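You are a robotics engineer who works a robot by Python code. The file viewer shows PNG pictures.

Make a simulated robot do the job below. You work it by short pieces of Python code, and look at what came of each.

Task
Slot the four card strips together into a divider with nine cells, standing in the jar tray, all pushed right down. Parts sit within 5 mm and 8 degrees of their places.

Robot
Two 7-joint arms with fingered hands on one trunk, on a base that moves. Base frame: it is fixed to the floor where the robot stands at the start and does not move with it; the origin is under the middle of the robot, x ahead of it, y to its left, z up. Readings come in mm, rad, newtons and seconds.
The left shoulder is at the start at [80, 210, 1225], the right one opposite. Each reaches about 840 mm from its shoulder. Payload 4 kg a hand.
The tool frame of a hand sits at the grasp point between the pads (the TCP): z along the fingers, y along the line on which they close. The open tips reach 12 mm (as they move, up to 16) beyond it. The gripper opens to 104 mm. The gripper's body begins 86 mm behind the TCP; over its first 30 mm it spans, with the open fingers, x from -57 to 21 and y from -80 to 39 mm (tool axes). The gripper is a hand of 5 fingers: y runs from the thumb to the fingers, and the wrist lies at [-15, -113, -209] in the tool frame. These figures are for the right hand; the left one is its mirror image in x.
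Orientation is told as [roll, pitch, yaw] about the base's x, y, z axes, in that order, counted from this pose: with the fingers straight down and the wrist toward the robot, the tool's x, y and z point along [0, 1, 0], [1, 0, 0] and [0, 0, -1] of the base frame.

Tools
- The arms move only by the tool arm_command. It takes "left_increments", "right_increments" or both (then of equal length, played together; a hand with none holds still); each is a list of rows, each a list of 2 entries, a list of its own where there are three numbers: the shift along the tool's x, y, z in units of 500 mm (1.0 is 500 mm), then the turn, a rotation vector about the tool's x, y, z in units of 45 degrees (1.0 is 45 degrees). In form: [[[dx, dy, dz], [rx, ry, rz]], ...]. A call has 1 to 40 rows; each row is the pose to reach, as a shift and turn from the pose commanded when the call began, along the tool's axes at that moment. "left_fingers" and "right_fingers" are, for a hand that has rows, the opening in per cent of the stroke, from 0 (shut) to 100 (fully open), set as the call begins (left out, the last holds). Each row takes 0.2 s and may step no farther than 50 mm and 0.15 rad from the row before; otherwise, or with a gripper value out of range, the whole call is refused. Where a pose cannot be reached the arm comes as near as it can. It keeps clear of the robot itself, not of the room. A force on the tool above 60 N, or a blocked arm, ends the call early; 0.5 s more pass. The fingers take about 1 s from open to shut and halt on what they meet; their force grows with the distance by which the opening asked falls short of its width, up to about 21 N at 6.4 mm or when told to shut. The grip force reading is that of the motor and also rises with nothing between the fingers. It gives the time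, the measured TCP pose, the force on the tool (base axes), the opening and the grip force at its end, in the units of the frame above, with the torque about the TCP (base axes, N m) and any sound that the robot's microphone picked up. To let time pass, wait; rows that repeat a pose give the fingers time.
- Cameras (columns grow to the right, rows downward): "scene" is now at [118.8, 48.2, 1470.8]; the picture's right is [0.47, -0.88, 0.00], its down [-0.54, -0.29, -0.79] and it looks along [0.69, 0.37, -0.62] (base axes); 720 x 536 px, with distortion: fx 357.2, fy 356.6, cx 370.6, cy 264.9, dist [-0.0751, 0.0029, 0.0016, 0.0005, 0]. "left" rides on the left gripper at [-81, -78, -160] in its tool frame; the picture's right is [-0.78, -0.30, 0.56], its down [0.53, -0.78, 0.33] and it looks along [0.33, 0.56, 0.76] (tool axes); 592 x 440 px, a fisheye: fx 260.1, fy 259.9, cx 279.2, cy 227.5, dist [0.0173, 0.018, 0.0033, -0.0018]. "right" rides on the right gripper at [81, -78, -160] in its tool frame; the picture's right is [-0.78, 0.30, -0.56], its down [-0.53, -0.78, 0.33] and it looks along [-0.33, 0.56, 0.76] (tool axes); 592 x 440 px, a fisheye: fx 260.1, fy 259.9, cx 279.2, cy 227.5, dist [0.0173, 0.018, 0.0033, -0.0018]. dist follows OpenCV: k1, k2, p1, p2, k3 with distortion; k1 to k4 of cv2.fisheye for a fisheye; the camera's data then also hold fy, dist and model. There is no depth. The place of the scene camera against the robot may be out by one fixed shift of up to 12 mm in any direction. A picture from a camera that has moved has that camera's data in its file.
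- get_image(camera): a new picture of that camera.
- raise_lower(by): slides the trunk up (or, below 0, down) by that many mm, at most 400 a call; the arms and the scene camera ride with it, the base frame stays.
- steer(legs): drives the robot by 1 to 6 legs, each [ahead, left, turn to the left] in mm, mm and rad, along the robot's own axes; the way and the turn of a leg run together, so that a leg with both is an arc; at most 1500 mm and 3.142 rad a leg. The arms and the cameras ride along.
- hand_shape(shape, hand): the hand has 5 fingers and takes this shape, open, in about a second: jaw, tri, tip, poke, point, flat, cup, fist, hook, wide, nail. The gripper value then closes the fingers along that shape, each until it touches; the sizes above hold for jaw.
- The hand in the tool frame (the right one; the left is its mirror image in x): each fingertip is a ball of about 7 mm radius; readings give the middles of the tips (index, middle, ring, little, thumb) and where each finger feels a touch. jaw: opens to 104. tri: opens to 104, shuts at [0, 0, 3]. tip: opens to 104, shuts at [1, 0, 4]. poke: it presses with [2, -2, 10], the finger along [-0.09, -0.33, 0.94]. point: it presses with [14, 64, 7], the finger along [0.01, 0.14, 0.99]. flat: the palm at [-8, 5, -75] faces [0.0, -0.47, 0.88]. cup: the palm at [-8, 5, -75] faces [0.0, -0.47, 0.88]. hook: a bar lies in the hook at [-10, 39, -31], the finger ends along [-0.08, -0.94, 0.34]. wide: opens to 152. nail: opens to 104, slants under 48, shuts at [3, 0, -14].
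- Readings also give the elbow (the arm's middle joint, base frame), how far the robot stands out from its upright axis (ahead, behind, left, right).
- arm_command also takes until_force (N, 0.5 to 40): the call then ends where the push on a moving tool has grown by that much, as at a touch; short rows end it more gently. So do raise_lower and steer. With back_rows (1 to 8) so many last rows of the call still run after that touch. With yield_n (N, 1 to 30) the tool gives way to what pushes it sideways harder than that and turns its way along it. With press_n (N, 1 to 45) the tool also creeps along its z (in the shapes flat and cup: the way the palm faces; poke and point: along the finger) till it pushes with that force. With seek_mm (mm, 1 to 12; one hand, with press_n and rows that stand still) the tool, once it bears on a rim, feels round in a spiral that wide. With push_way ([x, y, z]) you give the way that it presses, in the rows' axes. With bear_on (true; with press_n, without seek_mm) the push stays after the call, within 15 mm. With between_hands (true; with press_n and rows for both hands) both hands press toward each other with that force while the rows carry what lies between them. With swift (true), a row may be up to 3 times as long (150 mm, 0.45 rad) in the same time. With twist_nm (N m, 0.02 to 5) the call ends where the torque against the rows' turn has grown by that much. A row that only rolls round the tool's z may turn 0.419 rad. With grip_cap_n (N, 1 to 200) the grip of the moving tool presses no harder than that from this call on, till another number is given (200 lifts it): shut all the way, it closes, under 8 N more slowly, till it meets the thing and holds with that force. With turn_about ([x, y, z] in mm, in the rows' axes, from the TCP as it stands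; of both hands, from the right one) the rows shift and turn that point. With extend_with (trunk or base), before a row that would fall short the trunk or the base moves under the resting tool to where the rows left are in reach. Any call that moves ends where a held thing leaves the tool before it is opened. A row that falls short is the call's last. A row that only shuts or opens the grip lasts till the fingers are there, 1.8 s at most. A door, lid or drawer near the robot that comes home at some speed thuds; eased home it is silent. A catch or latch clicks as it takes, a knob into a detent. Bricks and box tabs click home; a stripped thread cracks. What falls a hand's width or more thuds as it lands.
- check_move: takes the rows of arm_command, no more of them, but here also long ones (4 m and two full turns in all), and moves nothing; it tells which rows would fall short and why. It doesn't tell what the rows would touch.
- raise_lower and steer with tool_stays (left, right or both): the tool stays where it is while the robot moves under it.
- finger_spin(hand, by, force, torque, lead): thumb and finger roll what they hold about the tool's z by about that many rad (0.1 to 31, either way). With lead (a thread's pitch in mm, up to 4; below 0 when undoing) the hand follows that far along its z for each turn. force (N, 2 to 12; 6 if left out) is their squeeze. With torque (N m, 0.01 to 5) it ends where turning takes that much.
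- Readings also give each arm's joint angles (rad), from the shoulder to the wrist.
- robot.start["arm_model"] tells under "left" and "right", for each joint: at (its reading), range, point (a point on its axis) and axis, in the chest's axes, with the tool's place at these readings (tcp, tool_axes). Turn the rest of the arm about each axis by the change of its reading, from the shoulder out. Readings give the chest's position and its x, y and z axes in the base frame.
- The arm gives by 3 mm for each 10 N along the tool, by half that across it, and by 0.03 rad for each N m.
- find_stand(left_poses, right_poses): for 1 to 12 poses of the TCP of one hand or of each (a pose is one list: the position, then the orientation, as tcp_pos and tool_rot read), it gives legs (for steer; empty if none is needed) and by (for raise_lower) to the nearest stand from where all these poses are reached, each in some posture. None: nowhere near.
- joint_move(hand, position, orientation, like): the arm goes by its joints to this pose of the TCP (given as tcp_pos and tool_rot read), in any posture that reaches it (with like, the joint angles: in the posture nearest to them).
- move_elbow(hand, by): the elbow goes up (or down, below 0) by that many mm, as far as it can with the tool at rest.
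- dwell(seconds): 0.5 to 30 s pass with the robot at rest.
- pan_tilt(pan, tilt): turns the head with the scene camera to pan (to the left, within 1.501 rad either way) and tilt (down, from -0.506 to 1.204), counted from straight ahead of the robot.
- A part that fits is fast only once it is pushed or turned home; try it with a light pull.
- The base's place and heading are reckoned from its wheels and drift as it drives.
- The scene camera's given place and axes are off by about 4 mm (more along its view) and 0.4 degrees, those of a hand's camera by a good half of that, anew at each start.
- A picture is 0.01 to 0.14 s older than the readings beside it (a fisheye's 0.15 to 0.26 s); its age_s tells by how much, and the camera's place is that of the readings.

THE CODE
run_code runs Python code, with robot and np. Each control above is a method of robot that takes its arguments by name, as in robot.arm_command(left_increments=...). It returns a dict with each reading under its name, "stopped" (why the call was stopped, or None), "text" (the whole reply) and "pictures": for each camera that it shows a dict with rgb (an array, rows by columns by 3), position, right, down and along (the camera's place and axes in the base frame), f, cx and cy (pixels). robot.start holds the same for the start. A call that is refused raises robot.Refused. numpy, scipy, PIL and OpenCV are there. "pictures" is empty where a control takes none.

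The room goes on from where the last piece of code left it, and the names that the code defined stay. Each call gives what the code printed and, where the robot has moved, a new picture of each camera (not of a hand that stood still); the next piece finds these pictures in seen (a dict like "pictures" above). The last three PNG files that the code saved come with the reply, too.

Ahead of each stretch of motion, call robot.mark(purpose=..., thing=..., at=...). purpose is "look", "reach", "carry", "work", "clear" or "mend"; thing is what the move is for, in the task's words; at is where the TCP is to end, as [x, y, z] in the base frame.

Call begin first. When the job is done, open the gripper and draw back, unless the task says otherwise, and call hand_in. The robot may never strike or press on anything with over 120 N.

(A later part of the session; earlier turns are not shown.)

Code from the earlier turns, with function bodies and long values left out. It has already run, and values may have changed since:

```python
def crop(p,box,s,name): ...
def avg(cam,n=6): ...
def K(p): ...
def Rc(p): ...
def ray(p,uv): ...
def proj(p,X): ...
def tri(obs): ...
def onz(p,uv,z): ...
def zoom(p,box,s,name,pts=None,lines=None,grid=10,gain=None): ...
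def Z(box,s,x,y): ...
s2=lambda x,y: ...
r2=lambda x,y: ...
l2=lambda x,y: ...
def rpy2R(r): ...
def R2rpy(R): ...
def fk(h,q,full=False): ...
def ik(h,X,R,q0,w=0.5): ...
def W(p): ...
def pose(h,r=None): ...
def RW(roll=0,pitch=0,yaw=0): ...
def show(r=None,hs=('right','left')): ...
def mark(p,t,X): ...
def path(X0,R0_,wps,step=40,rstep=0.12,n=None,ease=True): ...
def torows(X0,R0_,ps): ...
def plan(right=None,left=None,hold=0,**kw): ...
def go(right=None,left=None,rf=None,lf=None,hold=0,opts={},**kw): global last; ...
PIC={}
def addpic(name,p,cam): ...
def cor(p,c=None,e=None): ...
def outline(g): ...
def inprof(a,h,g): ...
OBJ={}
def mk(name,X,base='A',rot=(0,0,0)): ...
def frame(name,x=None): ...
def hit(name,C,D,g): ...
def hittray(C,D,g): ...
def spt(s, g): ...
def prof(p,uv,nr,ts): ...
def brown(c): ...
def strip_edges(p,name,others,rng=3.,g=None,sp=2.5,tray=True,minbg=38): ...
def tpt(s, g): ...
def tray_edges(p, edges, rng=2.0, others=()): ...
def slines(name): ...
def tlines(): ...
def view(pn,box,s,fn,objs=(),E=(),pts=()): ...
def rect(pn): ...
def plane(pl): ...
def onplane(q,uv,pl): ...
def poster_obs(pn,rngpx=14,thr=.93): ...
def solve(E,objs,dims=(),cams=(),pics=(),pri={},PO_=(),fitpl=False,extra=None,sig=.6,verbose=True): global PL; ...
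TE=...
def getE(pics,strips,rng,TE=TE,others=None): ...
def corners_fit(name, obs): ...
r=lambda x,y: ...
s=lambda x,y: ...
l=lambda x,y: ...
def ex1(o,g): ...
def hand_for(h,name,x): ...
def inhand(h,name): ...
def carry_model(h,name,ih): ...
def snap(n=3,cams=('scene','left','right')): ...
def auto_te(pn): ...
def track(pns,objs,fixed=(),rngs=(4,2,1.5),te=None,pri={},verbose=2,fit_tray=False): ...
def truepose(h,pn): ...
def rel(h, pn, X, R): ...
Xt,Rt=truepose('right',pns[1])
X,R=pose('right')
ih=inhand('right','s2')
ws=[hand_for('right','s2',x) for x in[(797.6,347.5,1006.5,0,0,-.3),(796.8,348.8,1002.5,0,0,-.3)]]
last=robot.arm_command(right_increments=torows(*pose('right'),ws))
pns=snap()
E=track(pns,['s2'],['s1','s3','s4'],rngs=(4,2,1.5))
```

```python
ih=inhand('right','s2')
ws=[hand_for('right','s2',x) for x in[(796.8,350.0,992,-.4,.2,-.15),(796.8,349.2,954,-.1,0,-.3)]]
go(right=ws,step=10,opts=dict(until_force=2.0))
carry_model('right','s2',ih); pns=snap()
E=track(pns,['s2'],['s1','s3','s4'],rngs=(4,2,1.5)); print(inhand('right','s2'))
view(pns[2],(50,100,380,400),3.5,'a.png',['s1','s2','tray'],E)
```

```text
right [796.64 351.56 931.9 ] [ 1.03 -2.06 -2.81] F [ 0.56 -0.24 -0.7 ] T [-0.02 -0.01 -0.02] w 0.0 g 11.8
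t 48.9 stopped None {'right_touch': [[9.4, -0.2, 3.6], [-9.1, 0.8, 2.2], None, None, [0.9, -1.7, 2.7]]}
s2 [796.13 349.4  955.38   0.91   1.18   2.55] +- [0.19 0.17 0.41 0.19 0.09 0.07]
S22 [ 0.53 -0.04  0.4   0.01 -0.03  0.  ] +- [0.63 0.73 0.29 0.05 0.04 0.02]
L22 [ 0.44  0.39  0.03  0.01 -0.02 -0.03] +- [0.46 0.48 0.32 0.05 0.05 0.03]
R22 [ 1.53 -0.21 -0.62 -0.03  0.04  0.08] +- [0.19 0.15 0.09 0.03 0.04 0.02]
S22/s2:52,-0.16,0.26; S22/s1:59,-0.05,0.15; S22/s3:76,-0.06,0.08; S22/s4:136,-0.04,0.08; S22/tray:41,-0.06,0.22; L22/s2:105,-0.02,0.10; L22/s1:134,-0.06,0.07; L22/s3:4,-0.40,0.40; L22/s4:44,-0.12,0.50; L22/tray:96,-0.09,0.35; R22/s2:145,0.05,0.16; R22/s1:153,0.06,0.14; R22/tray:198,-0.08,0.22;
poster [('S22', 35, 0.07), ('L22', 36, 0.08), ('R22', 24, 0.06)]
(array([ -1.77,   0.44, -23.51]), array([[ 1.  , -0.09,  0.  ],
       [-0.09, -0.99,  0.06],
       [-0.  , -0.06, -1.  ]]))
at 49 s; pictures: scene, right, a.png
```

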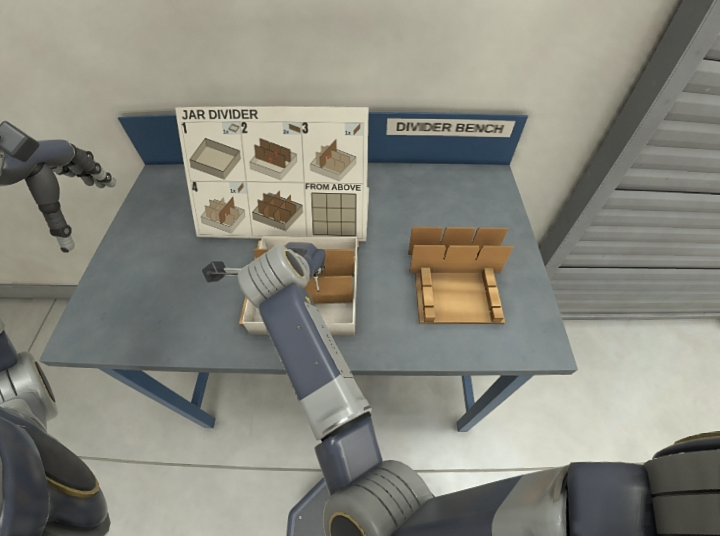

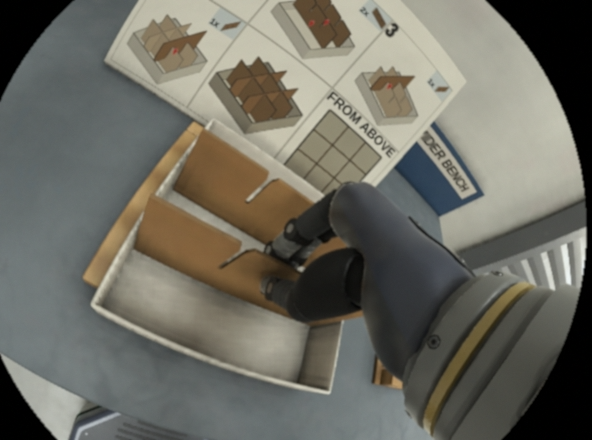

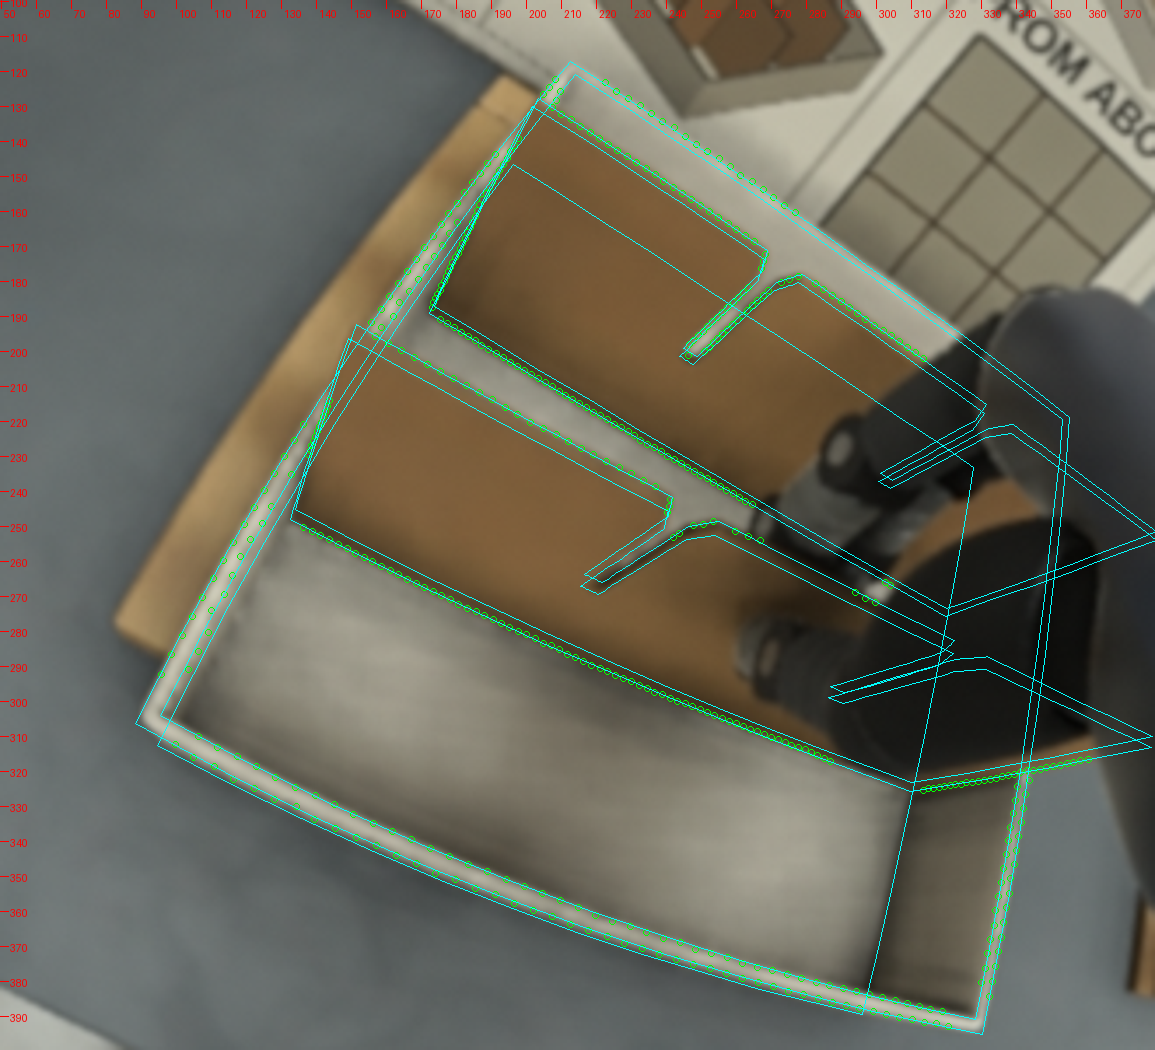

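```python
ih=inhand('right','s2')
ws=[hand_for('right','s2',x) for x in[(796.4,348.9,955,.4,.5,1.2),(796.8,348.6,954,0,-.3,-.3)]]
last=robot.arm_command(right_increments=torows(*pose('right'),ws)); show(last,['right'])
carry_model('right','s2',ih); pns=snap()
E=track(pns,['s2'],['s1','s3','s4'],rngs=(4,2,1.5),fit_tray=False); print(inhand('right','s2'),last['right_fingertips'])
```

```text
right [797.86 349.32 932.  ] [ 0.11 -3.61 -5.57] F [-0.39  0.09 -0.5 ] T [ 0.01 -0.    0.01] w 0.0 g 12.6
t 49.7 stopped None {'right_touch': [[9.1, -0.5, 4.3], [-9.2, 1.0, 2.5], None, None, [-0.9, -2.3, 3.2]]}
s2 [797.05 348.61 953.44  -0.03  -0.16  -0.25] +- [0.18 0.14 0.37 0.14 0.08 0.07]
S23 [ 0.15 -0.09  0.27  0.   -0.01  0.01] +- [0.62 0.74 0.3  0.05 0.04 0.02]
L23 [ 0.37  0.37 -0.25  0.   -0.03 -0.03] +- [0.46 0.47 0.32 0.05 0.05 0.03]
R23 [ 0.75 -0.23  0.26 -0.    0.09  0.01] +- [0.18 0.14 0.08 0.03 0.04 0.02]
S23/s2:62,-0.06,0.08; S23/s1:56,-0.03,0.11; S23/s3:76,-0.06,0.08; S23/s4:136,-0.02,0.08; S23/tray:28,-0.06,0.26; L23/s2:105,0.02,0.06; L23/s1:144,-0.08,0.10; L23/s3:3,-0.15,0.15; L23/s4:45,-0.10,0.52; L23/tray:90,-0.12,0.34; R23/s2:167,0.02,0.16; R23/s1:161,0.04,0.13; R23/tray:200,-0.02,0.18;
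poster [('S23', 36, 0.07), ('L23', 36, 0.07), ('R23', 25, 0.07)]
(array([ -0.74,   0.62, -21.45]), array([[ 1.  , -0.09,  0.  ],
       [-0.09, -0.99,  0.06],
       [-0.  , -0.06, -1.  ]])) [[9.0, 4.0, 3.6], [-9.4, 6.0, 3.0], [-24.7, -4.4, -66.2], [-37.1, -6.0, -71.1], [0.5, -8.4, 3.2]]
at 50 s; pictures: scene
```

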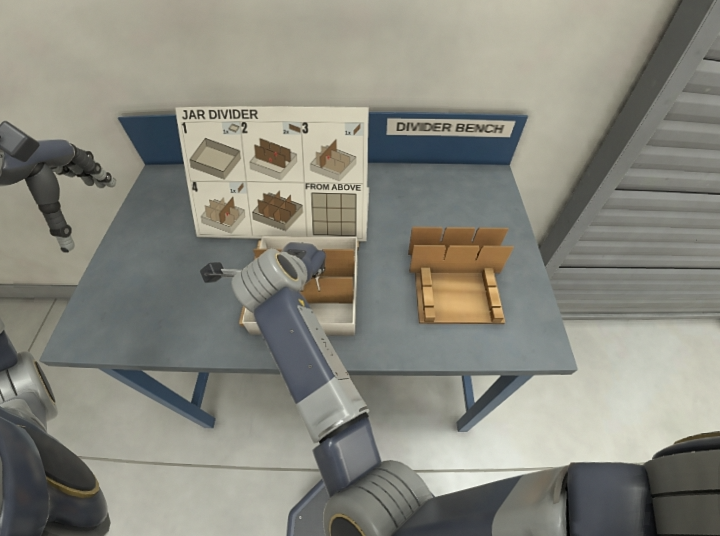

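```python
X,R=pose('right')
last=robot.arm_command(right_increments=torows(X,R,[(X+[0,0,-d],R) for d in(1.5,2.8,3.7)])); show(last,['right'])
OBJ['s2']['x'][2]=950.6; pns=snap()
E=track(pns,['s2'],['s1','s3','s4'],rngs=(4,2,1.5),verbose=1); print(inhand('right','s2'),last['right_fingertips'])
x=OBJ['s2']['x']
if abs(x[4]+.3)<.7 and abs(x[5]+.3)<1 and abs(x[0]-796.9)<1.5:
    X,R=pose('right'); mark('clear','second card strip',X+[0,0,45])
    last=robot.arm_command(right_increments=torows(X,R,[(X+[-d,0,0],R) for d in(.6,1.1,1.1,1.1,1.1)]),right_fingers=5.5); show(last,['right'])
    pns=snap()
    E=track(pns,['s2'],['s1','s3','s4'],rngs=(6,4,2,1.5),verbose=1); print(inhand('right','s2'),last['right_fingertips'])
```

```text
right [798.83 349.5  928.7 ] [ 0.11 -3.67 -5.57] F [0.16 0.68 1.5 ] T [-0.02  0.    0.02] w 0.0 g 12.2
t 50.4 stopped None {'right_touch': [[9.1, 0.4, 4.0], [-9.7, 1.8, 3.4], None, None, [-0.2, -2.4, 2.7]]}
s2 [796.81 348.57 951.1    0.21  -0.3   -0.17] +- [0.18 0.14 0.36 0.14 0.08 0.07]
S24/s2:61,0.00,0.10; S24/s1:62,-0.04,0.08; S24/s3:76,-0.06,0.09; S24/s4:136,-0.02,0.09; S24/tray:30,-0.13,0.28; L24/s2:100,-0.03,0.05; L24/s1:152,-0.08,0.09; L24/s3:3,-0.34,0.34; L24/s4:44,-0.16,0.51; L24/tray:89,-0.09,0.32; R24/s2:165,0.01,0.16; R24/s1:158,0.05,0.12; R24/tray:200,-0.04,0.17;
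poster [('S24', 35, 0.08), ('L24', 36, 0.08), ('R24', 25, 0.07)]
(array([ -1.08,  -0.48, -22.48]), array([[ 1.  , -0.09, -0.  ],
       [-0.09, -0.99,  0.06],
       [-0.01, -0.06, -1.  ]])) [[9.0, 4.0, 3.6], [-9.4, 6.0, 3.0], [-24.7, -4.4, -66.2], [-37.1, -6.0, -71.1], [0.5, -8.4, 3.2]]
right [797.67 348.96 928.2 ] [ 0.06 -3.44 -5.62] F [ 0.3  -0.89 -0.6 ] T [ 0.03 -0.01  0.01] w 5.2 g 0.0
t 52.2 stopped None {'left_mean force': [0.44, 0.18, 0.13], 'right_mean force': [0.15, -0.2, -0.03]}
s2 [796.67 348.46 950.87   0.38  -0.44  -0.13] +- [0.2  0.14 0.39 0.15 0.08 0.08]
S25/s2:62,0.02,0.08; S25/s1:65,-0.06,0.11; S25/s3:76,-0.08,0.10; S25/s4:136,-0.01,0.08; S25/tray:29,-0.04,0.20; L25/s2:100,-0.02,0.07; L25/s1:152,-0.07,0.09; L25/s3:3,-0.29,0.29; L25/s4:44,-0.11,0.49; L25/tray:85,-0.10,0.30; R25/s2:140,0.00,0.11; R25/s1:157,0.03,0.12; R25/tray:201,-0.04,0.21;
poster [('S25', 36, 0.08), ('L25', 36, 0.09), ('R25', 24, 0.09)]
(array([ -0.57,   0.41, -22.68]), array([[ 1.  , -0.1 , -0.01],
       [-0.1 , -0.99,  0.05],
       [-0.01, -0.05, -1.  ]])) [[9.2, 9.8, 3.9], [-9.0, 10.0, 3.6], [-24.8, -6.8, -55.9], [-36.0, -7.7, -61.8], [0.5, -9.7, 2.4]]
at 52 s; pictures: scene, right
```

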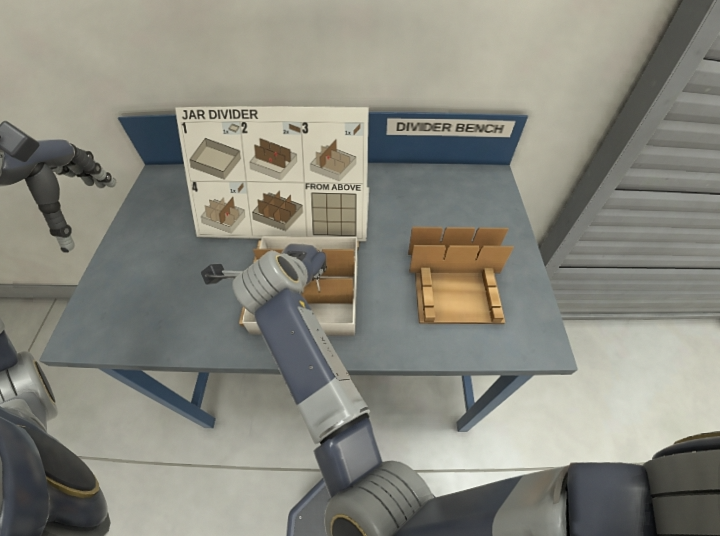

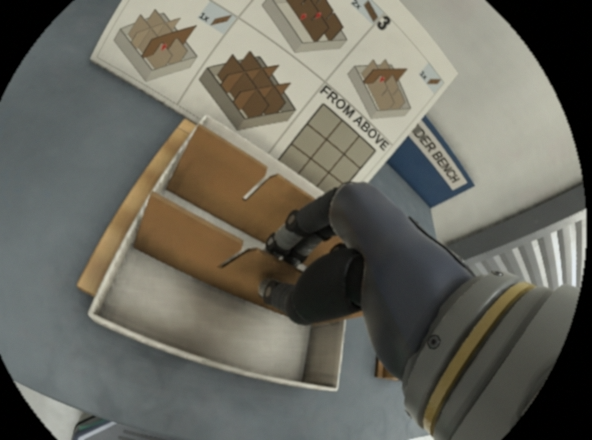

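```python
last=robot.arm_command(right_increments=[[[0,0,0],[0,0,0]]]*3,right_fingers=22); show(last,['right'])
pns=snap()
E=track(pns,['s2','s1'],['s3','s4'],rngs=(6,4,2,1.5),verbose=1); print(last['right_fingertips'])
```

```text
right [797.67 348.96 928.1 ] [ 0.06 -3.44 -5.62] F [0.41 0.01 0.1 ] T [-0.   -0.02 -0.02] w 20.7 g 0.0
t 53.4 stopped None {'left_mean force': [0.14, -0.19, 0.03], 'right_mean force': [0.07, -0.19, 0.1]}
s2 [784.94 348.49 949.6    0.35  -7.6   -0.24] +- [0.2  0.15 0.44 0.16 0.08 0.07]
s1 [867.12 348.03 950.32   0.12  -0.52  -0.19] +- [0.25 0.14 0.31 0.16 0.09 0.11]
S26/s2:90,0.23,0.25; S26/s1:91,-0.04,0.09; S26/s3:76,-0.08,0.10; S26/s4:136,-0.02,0.09; S26/tray:36,-0.09,0.26; L26/s2:95,-0.03,0.08; L26/s1:150,-0.05,0.08; L26/s3:3,-0.36,0.36; L26/s4:44,-0.17,0.45; L26/tray:87,-0.09,0.36; R26/s2:131,0.01,0.13; R26/s1:160,0.07,0.12; R26/tray:198,-0.06,0.20;
poster [('S26', 36, 0.08), ('L26', 36, 0.06), ('R26', 24, 0.08)]
[[8.5, 18.5, 4.1], [-8.9, 19.1, 4.2], [-24.8, -6.8, -55.9], [-36.0, -7.7, -61.8], [0.4, -18.3, 3.9]]
at 53 s; pictures: scene, right
```

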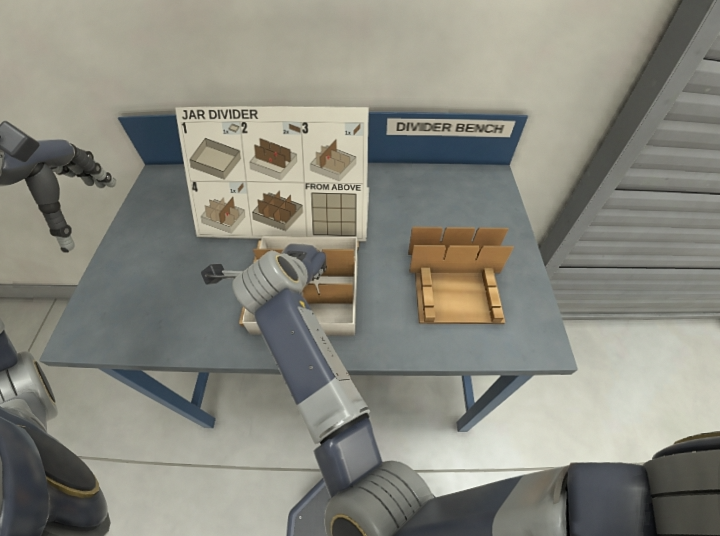

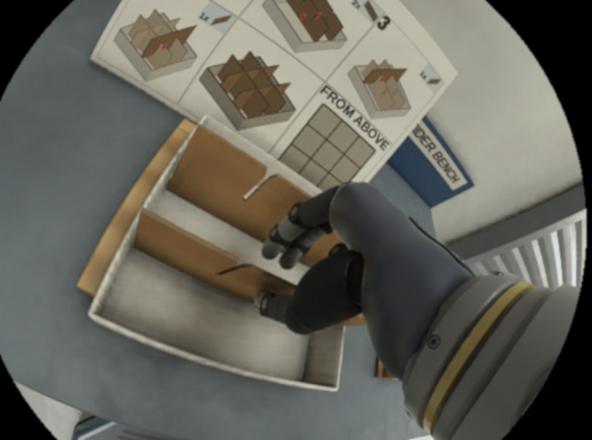

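```python
mark('mend','second card strip',pose('right')[0])
last=robot.arm_command(right_increments=[[[0,0,0],[0,0,0]]]*9,right_fingers=6); show(last,['right'])
OBJ['s2']['x']=np.array([796.7,348.5,950.8,0,-.4,-.2])
pns=snap()
E=track(pns,['s2','s1'],['s3','s4'],rngs=(6,4,2,1.5),verbose=1); print(last['right_fingertips'])
Xt,Rt=truepose('right',pns[2]); Xo,Ro=frame('s2')
print('tips in strip frame',(Xt+np.array(last['right_fingertips'])[[0,1,4]]@Rt.T-Xo)@Ro)
view(pns[2],(200,200,340,330),8,'a.png',['s2'],E)
```

```text
right [797.65 348.86 928.1 ] [ 0.06 -3.44 -5.62] F [ 1.24  0.02 -0.3 ] T [ 0.02 -0.    0.02] w 7.9 g 0.0
t 56.7 stopped stopped in row 9 (right hand): the held thing left the tool; the commanded pose is now the measured one {'left_mean force': [-0.02, -0.06, -0.02], 'right_mean force': [0.09, -0.18, 0.26]}
s2 [795.64 348.65 950.39   0.22  -0.46  -4.91] +- [0.16 0.14 0.31 0.13 0.08 0.06]
s1 [867.07 348.   950.38   0.18  -0.53  -0.14] +- [0.25 0.14 0.31 0.16 0.11 0.12]
S27/s2:87,0.05,0.13; S27/s1:93,-0.02,0.09; S27/s3:76,-0.05,0.09; S27/s4:136,-0.02,0.08; S27/tray:33,-0.20,0.23; L27/s2:102,-0.02,0.07; L27/s1:149,-0.05,0.07; L27/s3:3,-0.03,0.17; L27/s4:45,-0.22,0.49; L27/tray:85,-0.08,0.32; R27/s2:175,0.04,0.14; R27/s1:131,0.06,0.15; R27/tray:196,-0.07,0.22;
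poster [('S27', 36, 0.08), ('L27', 36, 0.07), ('R27', 24, 0.08)]
[[8.8, 10.5, 4.4], [-8.8, 10.1, 3.9], [-24.8, -6.8, -55.9], [-36.0, -7.7, -61.8], [-0.2, -11.1, 2.8]]
tips in strip frame [[  8.11 -13.74 -26.75]
 [ -9.48 -13.08 -26.2 ]
 [ -0.6    8.03 -26.28]]
at 57 s; pictures: scene, right, a.png
```

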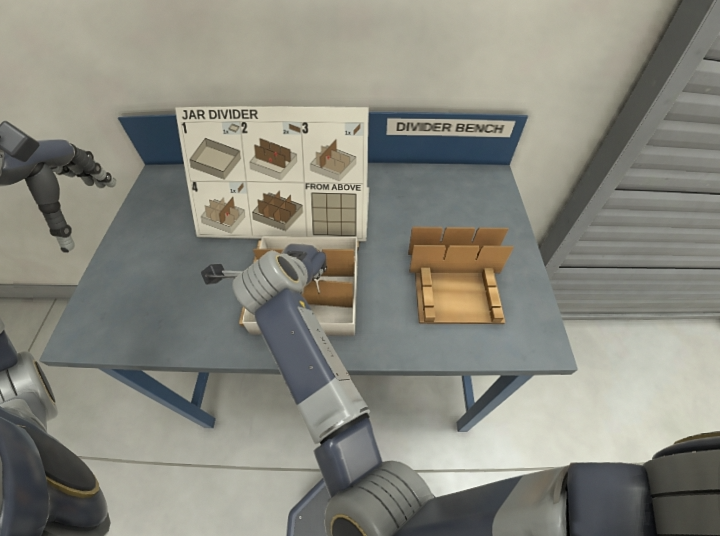

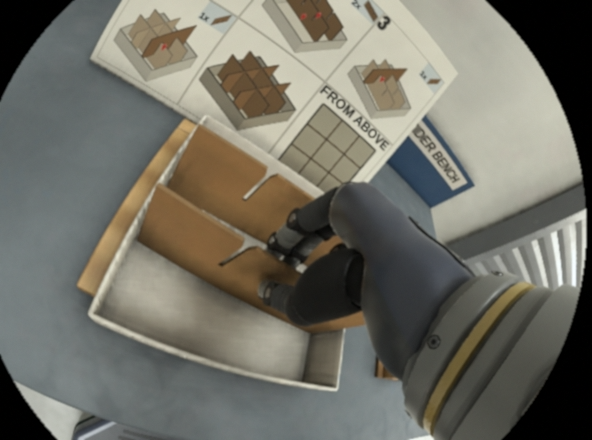

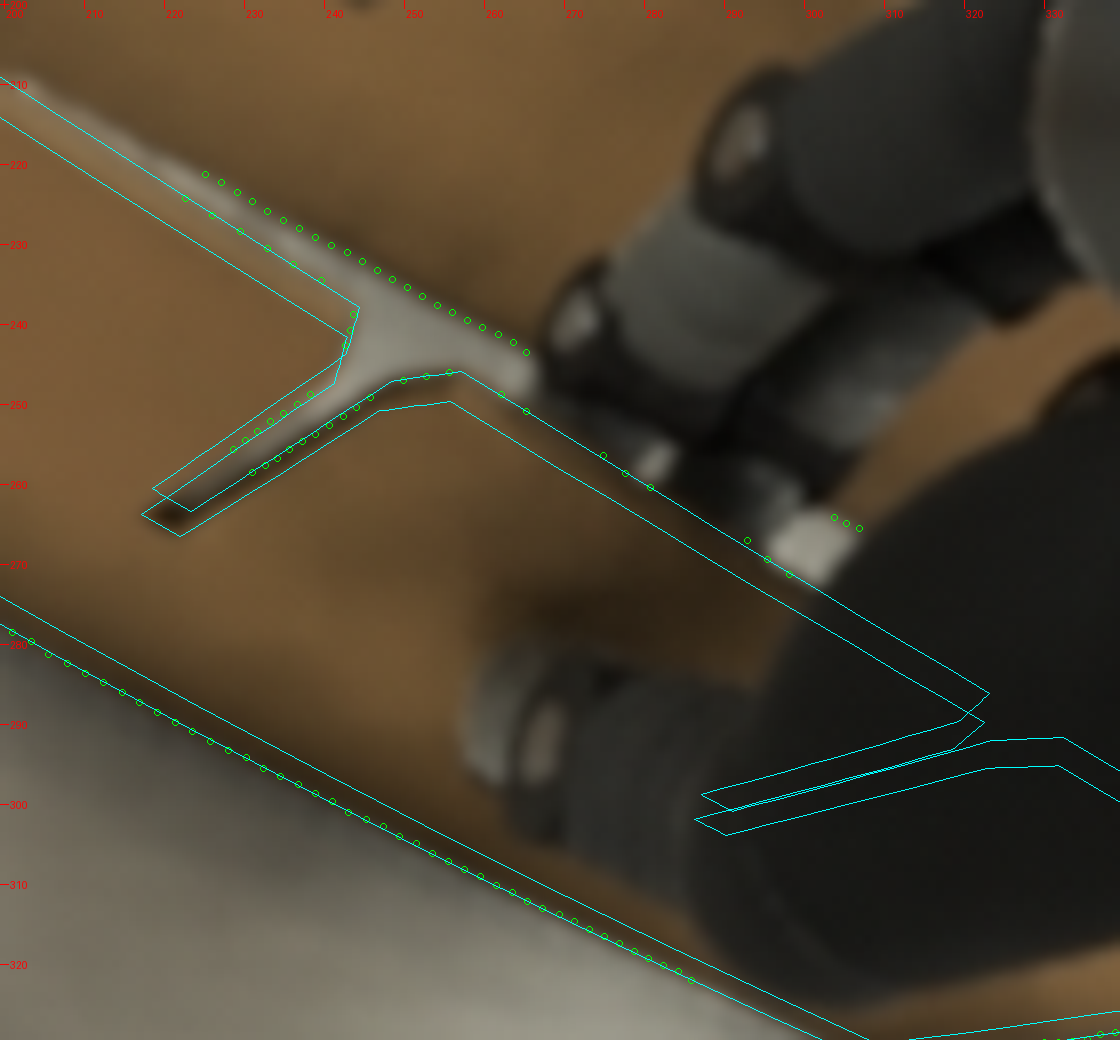

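```python
X,R=pose('right')
last=robot.arm_command(right_increments=torows(X,R,[(X+[-1.3,0,0],R),(X+[-2.2,0,0],R)]))
last=robot.arm_command(right_increments=[[[0,0,0],[0,0,0]]]*2,right_fingers=1.0); show(last,['right'])
pns=snap()
E=track(pns,['s2','s1'],['s3','s4'],rngs=(6,4,2,1.5),verbose=1); print(last['right_fingertips'])
def tips(h,pn,name):
    Xt,Rt=truepose(h,pn); Xo,Ro=frame(name); print('tips in strip frame',((Xt+np.array(last[h+'_fingertips'])[[0,1,4]]@Rt.T-Xo)@Ro).round(1).tolist())
tips('right',pns[2],'s2')
```

```text
right [795.51 348.95 928.5 ] [ 0.06 -3.44 -5.62] F [-0.7   0.06 -0.9 ] T [ 0.03  0.02 -0.04] w 0.8 g 11.7
t 58.4 stopped None {'left_mean force': [0.19, -0.2, -0.39], 'right_mean force': [0.18, -0.09, 0.04], 'right_touch': [[8.0, 2.2, 3.1], [-7.8, 1.1, 4.0], None, None, [-0.2, -2.6, 3.6]]}
s2 [794.59 348.77 950.32   0.39  -1.67  -7.22] +- [0.16 0.13 0.34 0.13 0.1  0.06]
s1 [866.98 348.07 950.43   0.03  -0.51  -0.22] +- [0.24 0.14 0.3  0.16 0.12 0.12]
S28/s2:88,-0.00,0.27; S28/s1:95,-0.03,0.09; S28/s3:76,-0.05,0.09; S28/s4:136,-0.05,0.08; S28/tray:32,-0.22,0.32; L28/s2:98,-0.04,0.09; L28/s1:152,-0.03,0.06; L28/s3:3,-0.13,0.13; L28/s4:44,-0.12,0.51; L28/tray:94,-0.10,0.29; R28/s2:186,0.06,0.16; R28/s1:114,0.06,0.11; R28/tray:195,-0.08,0.26;
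poster [('S28', 36, 0.07), ('L28', 36, 0.08), ('R28', 25, 0.07)]
[[7.6, 6.4, 4.2], [-8.4, 6.4, 3.8], [-24.7, -6.9, -57.9], [-36.0, -8.0, -64.5], [-0.1, -7.0, 1.9]]
tips in strip frame [[7.6, -7.3, -26.0], [-8.4, -7.7, -25.5], [-0.5, 5.9, -24.1]]
at 58 s; pictures: scene, right
```

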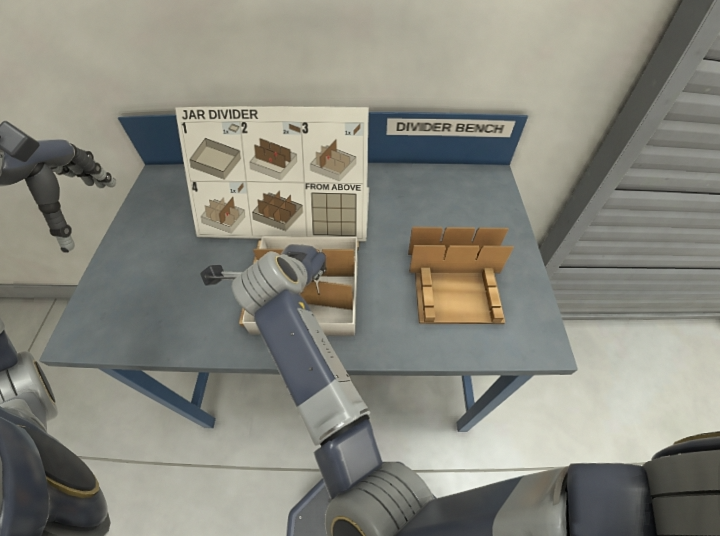

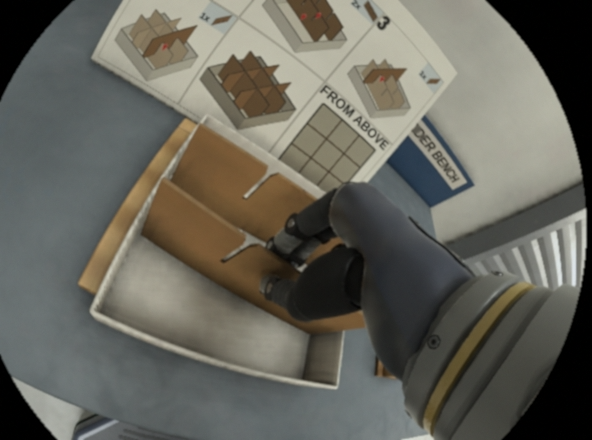

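```python
ih=inhand('right','s2')
ws=[hand_for('right','s2',x) for x in[(794.7,348.8,952.5,.3,-1.6,-7),(795.4,348.7,953.3,.2,-1.2,-5),(796.2,348.6,953.3,0.1,-.7,-2),(796.9,348.5,953.3,0,-.4,-.25)]]
last=robot.arm_command(right_increments=torows(*pose('right'),ws)); show(last,['right'])
carry_model('right','s2',ih); pns=snap()
E=track(pns,['s2','s1'],['s3','s4'],rngs=(6,4,2,1.5),verbose=1); print(last['right_fingertips']); tips('right',pns[2],'s2')
```

```text
right [796.93 348.   930.7 ] [-0.17 -2.12  1.14] F [ 0.07 -0.12 -0.3 ] T [-0.03  0.03 -0.04] w 0.6 g 12.1
t 59.7 stopped None {'right_touch': [[7.9, 2.4, 4.7], [-8.5, 0.7, 3.1], None, None, [0.4, -1.9, 1.9]]}
s2 [798.01 347.21 953.94   1.22   1.31  -1.7 ] +- [0.16 0.15 0.37 0.13 0.11 0.06]
s1 [867.17 347.89 950.15   0.24  -0.46  -0.08] +- [0.31 0.16 0.39 0.19 0.15 0.15]
S29/s2:48,-0.03,0.09; S29/s1:59,-0.04,0.14; S29/s3:76,-0.06,0.08; S29/s4:136,-0.02,0.08; S29/tray:39,0.10,0.15; L29/s2:107,-0.02,0.07; L29/s1:131,-0.04,0.07; L29/s3:3,-0.14,0.17; L29/s4:43,-0.18,0.50; L29/tray:99,-0.08,0.32; R29/s2:174,0.06,0.14; R29/s1:100,0.07,0.16; R29/tray:159,-0.08,0.25;
poster [('S29', 36, 0.07), ('L29', 36, 0.08), ('R29', 24, 0.07)]
[[7.6, 6.4, 4.2], [-8.7, 5.9, 3.7], [-25.2, -3.6, -66.4], [-37.2, -6.1, -70.8], [-0.1, -7.0, 1.9]]
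tips in strip frame [[6.5, -6.5, -27.1], [-9.8, -6.7, -26.2], [-1.8, 6.7, -25.4]]
at 60 s; pictures: scene, right
```

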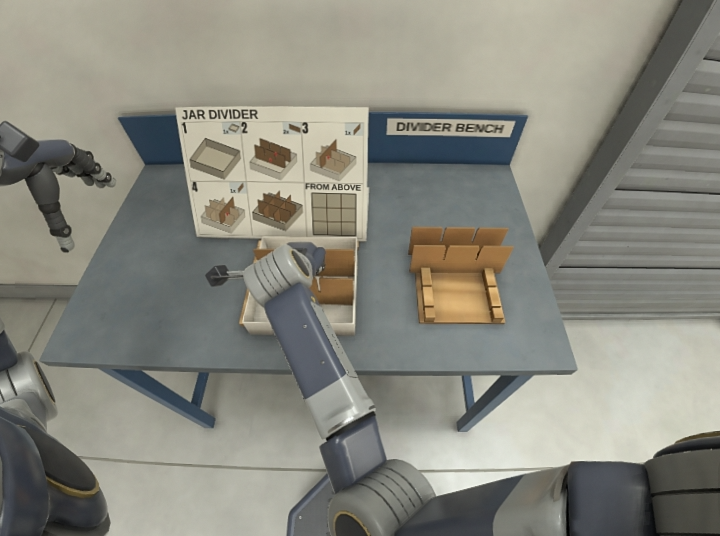

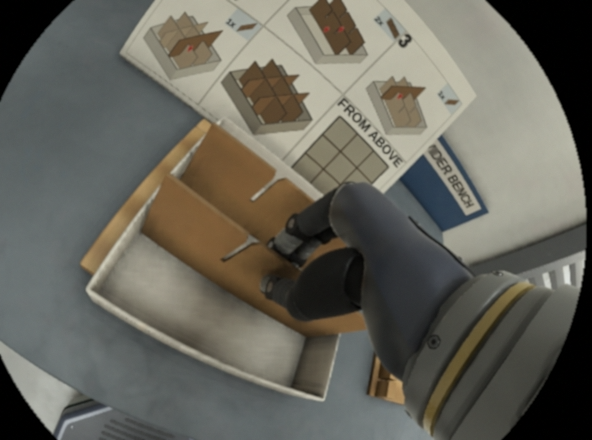

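```python
ih=inhand('right','s2')
ws=[hand_for('right','s2',x) for x in[(797.2,348.2,954,.3,0,-.6),(797,348.4,953.3,0.1,-.4,-.25),(797,348.4,952,0.1,-.4,-.25),(797,348.4,950.8,0.1,-.4,-.25),(797,348.4,949.8,0.1,-.4,-.25)]]
last=robot.arm_command(right_increments=torows(*pose('right'),ws)); show(last,['right'])
carry_model('right','s2',ih); OBJ['s2']['x'][2]=950.7; pns=snap()
E=track(pns,['s2','s1'],['s3','s4'],rngs=(6,4,2,1.5),verbose=1); print(last['right_fingertips']); tips('right',pns[2],'s2')
```

```text
right [797.36 350.67 927.1 ] [-1.32 -4.07  3.03] F [-0.55 -0.59  1.2 ] T [ 0.01 -0.02  0.  ] w 0.4 g 12.1
t 60.8 stopped None {'right_touch': [[8.3, 2.1, 3.3], [-7.9, 0.4, 3.0], None, None, [0.4, -2.1, 2.9]]}
s2 [795.99 348.88 951.23  -0.11  -0.73   0.26] +- [0.17 0.15 0.36 0.13 0.1  0.06]
s1 [867.19 347.87 949.97   0.19  -0.44  -0.09] +- [0.27 0.15 0.33 0.16 0.15 0.12]
S30/s2:53,-0.09,0.13; S30/s1:74,-0.03,0.10; S30/s3:76,-0.07,0.09; S30/s4:136,-0.05,0.09; S30/tray:42,0.03,0.20; L30/s2:101,-0.00,0.07; L30/s1:151,-0.04,0.07; L30/s3:3,-0.14,0.17; L30/s4:44,-0.16,0.49; L30/tray:85,-0.05,0.34; R30/s2:174,0.06,0.14; R30/s1:103,0.04,0.14; R30/tray:168,-0.04,0.30;
poster [('S30', 36, 0.07), ('L30', 35, 0.09), ('R30', 25, 0.07)]
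[[7.9, 6.1, 4.2], [-8.7, 5.9, 3.7], [-25.2, -3.6, -66.4], [-37.2, -6.1, -70.8], [-0.1, -7.0, 1.9]]
tips in strip frame [[8.5, -6.5, -26.3], [-8.1, -7.1, -25.5], [-0.1, 6.3, -24.6]]
at 61 s; pictures: scene, right
```

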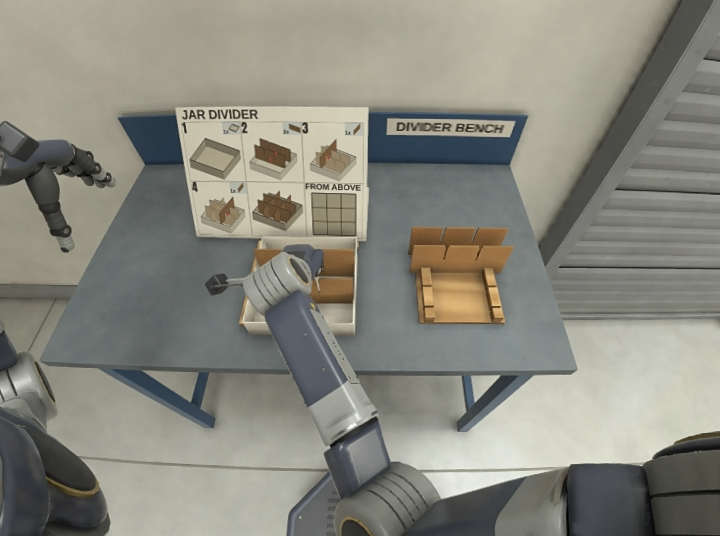

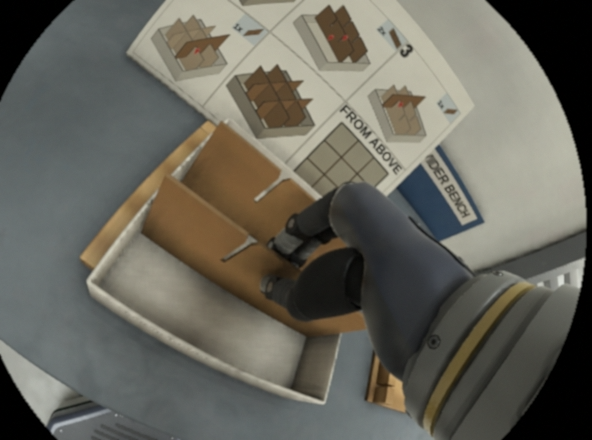

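```python
X,R=pose('right'); mark('clear','second card strip',X+[0,0,45])
last=robot.arm_command(right_increments=torows(X,R,[(X+[.3,0,0],R)]*8),right_fingers=6.5); show(last,['right'])
pns=snap()
E=track(pns,['s2','s1'],['s3','s4'],rngs=(6,4,2,1.5),verbose=1); print(last['right_fingertips']); tips('right',pns[2],'s2')
if abs(OBJ['s2']['x'][4]+.45)<.35:
    last=robot.arm_command(right_increments=[[[0,0,0],[0,0,0]]]*5,right_fingers=11.5); show(last,['right'])
    pns=snap()
    E=track(pns,['s2','s1'],['s3','s4'],rngs=(6,4,2,1.5),verbose=1); print(last['right_fingertips']); tips('right',pns[2],'s2')
```

```text
right [796.85 350.28 926.  ] [-1.32 -3.95  3.03] F [-0.09 -0.8  -1.1 ] T [-0.04  0.02  0.01] w 7.5 g 0.0
t 63.0 stopped None {'left_mean force': [0.05, -0.02, -0.06], 'right_mean force': [-0.15, 0.05, -0.07]}
s2 [796.39 348.97 950.97   0.17  -0.41   0.31] +- [0.17 0.15 0.39 0.14 0.11 0.06]
s1 [867.03 347.9  950.15   0.1   -0.47  -0.14] +- [0.26 0.14 0.32 0.16 0.15 0.12]
S31/s2:54,0.03,0.09; S31/s1:74,0.01,0.12; S31/s3:76,-0.09,0.10; S31/s4:136,-0.03,0.09; S31/tray:44,-0.02,0.15; L31/s2:101,-0.01,0.06; L31/s1:153,-0.06,0.08; L31/s3:5,-0.23,0.23; L31/s4:42,-0.09,0.55; L31/tray:85,-0.02,0.28; R31/s2:171,0.07,0.15; R31/s1:102,0.06,0.13; R31/tray:166,-0.05,0.30;
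poster [('S31', 35, 0.08), ('L31', 36, 0.08), ('R31', 24, 0.07)]
[[8.8, 9.5, 3.7], [-7.7, 9.8, 4.0], [-25.5, -7.6, -54.8], [-36.0, -7.9, -62.0], [0.5, -11.1, 3.0]]
tips in strip frame [[9.2, -10.2, -28.4], [-7.3, -11.2, -28.2], [-0.1, 10.0, -28.7]]
right [796.83 350.18 925.9 ] [-1.32 -3.95  3.03] F [ 0.15 -0.65  0.2 ] T [-0.03  0.03 -0.04] w 13.2 g 0.0
t 64.4 stopped None {'left_mean force': [0.21, 0.09, -0.23], 'right_mean force': [0.01, 0.07, -0.22]}
s2 [796.37 348.92 950.77   0.29  -0.45   0.3 ] +- [0.17 0.15 0.39 0.14 0.11 0.06]
s1 [867.07 347.92 950.15   0.11  -0.46  -0.12] +- [0.26 0.15 0.33 0.16 0.15 0.12]
S32/s2:54,0.04,0.10; S32/s1:73,-0.00,0.13; S32/s3:76,-0.07,0.10; S32/s4:136,-0.03,0.08; S32/tray:43,-0.04,0.17; L32/s2:102,-0.02,0.07; L32/s1:149,-0.04,0.07; L32/s3:3,-0.21,0.21; L32/s4:44,-0.15,0.54; L32/tray:87,-0.06,0.32; R32/s2:152,0.04,0.12; R32/s1:101,0.08,0.15; R32/tray:166,-0.05,0.27;
poster [('S32', 35, 0.07), ('L32', 36, 0.09), ('R32', 24, 0.07)]
[[8.8, 13.2, 4.4], [-8.1, 12.7, 4.2], [-25.5, -7.6, -54.8], [-36.0, -7.9, -62.0], [0.0, -14.2, 3.4]]
tips in strip frame [[9.2, -13.8, -28.7], [-7.7, -14.1, -28.1], [-0.8, 13.1, -29.2]]
at 64 s; pictures: scene, right
```

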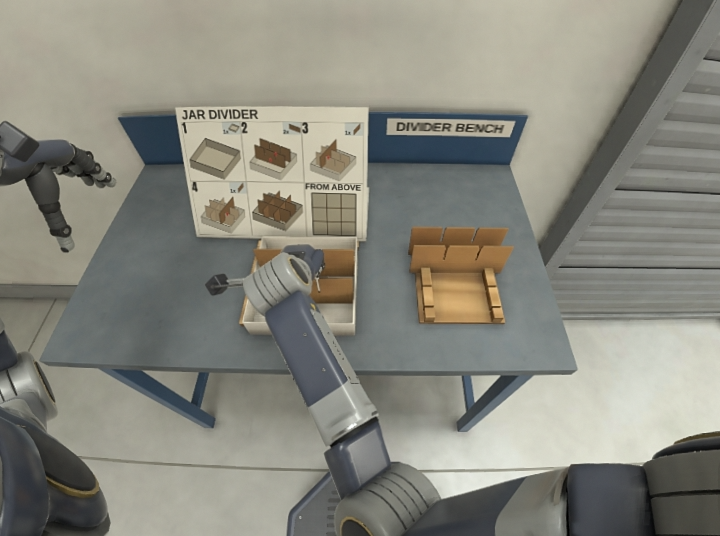

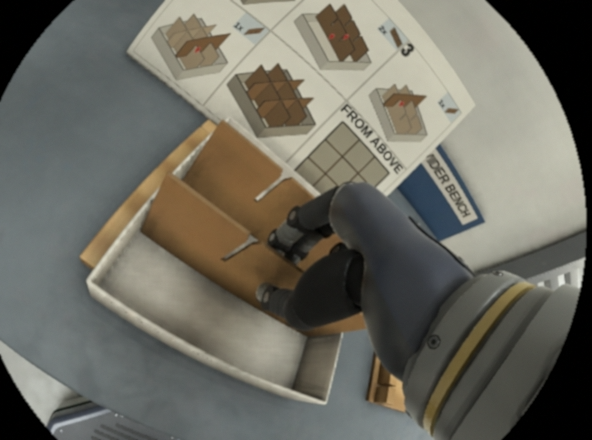

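```python
X,R=pose('right')
go(right=[(X+[0,0,20],R),(X+[0,0,42],R),(X+[5,-30,70],R),((850,170,1005),RW(0,0,0)),((875.5,40,995),RW(0,0,-.4)),((875.5,20.3,968),RW(0,0,-.4))],step=35,rf=22)
mark('reach','third card strip',(875.5,20.3,935))
pns=snap()
E=track(pns,['s2','s1'],['s3','s4'],te={'R':[]},verbose=2); print(truepose('right',pns[2])[0])
view(pns[0],(230,225,370,345),8,'b.png',['s1','s2','tray'],E)
view(pns[1],(370,100,592,290),5,'c.png',['s1','s2','tray'],E)
```

```text
right [875.46  20.76 970.3 ] [-0.17 -0.06 -0.64] F [ 0.68 -0.16  0.1 ] T [0.02 0.03 0.03] w 23.7 g 0.1
t 68.0 stopped None {}
s2 [796.36 349.   951.01  -0.04  -0.47   0.21] +- [0.24 0.24 0.56 0.33 0.11 0.12]
s1 [866.83 348.05 950.4   -0.16  -0.56  -0.31] +- [0.28 0.18 0.48 0.28 0.11 0.14]
S33 [-0.05 -0.39 -0.2  -0.02  0.01  0.  ] +- [0.68 0.74 0.4  0.05 0.05 0.02]
L33 [ 0.76  0.49 -0.35  0.03 -0.06 -0.03] +- [0.49 0.49 0.34 0.05 0.05 0.04]
R33 [ 0.78  1.34 -0.75  0.03 -0.01  0.07] +- [0.29 0.27 0.32 0.06 0.07 0.03]
S33/s2:133,0.03,0.10; S33/s1:115,0.01,0.08; S33/s3:30,-0.07,0.09; S33/s4:74,-0.00,0.10; S33/tray:53,-0.05,0.19; L33/s2:187,-0.03,0.07; L33/s1:186,-0.02,0.06; L33/s3:3,-0.30,0.30; L33/s4:44,-0.11,0.48; L33/tray:181,-0.08,0.18; R33/s1:35,0.06,0.08; R33/s3:44,-0.03,0.12; R33/s4:108,0.03,0.19;
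poster [('S33', 35, 0.07), ('L33', 36, 0.08), ('R33', 4, 0.05)]
[874.3   19.82 970.84]
at 68 s; pictures: scene, right, b.png, c.png
```

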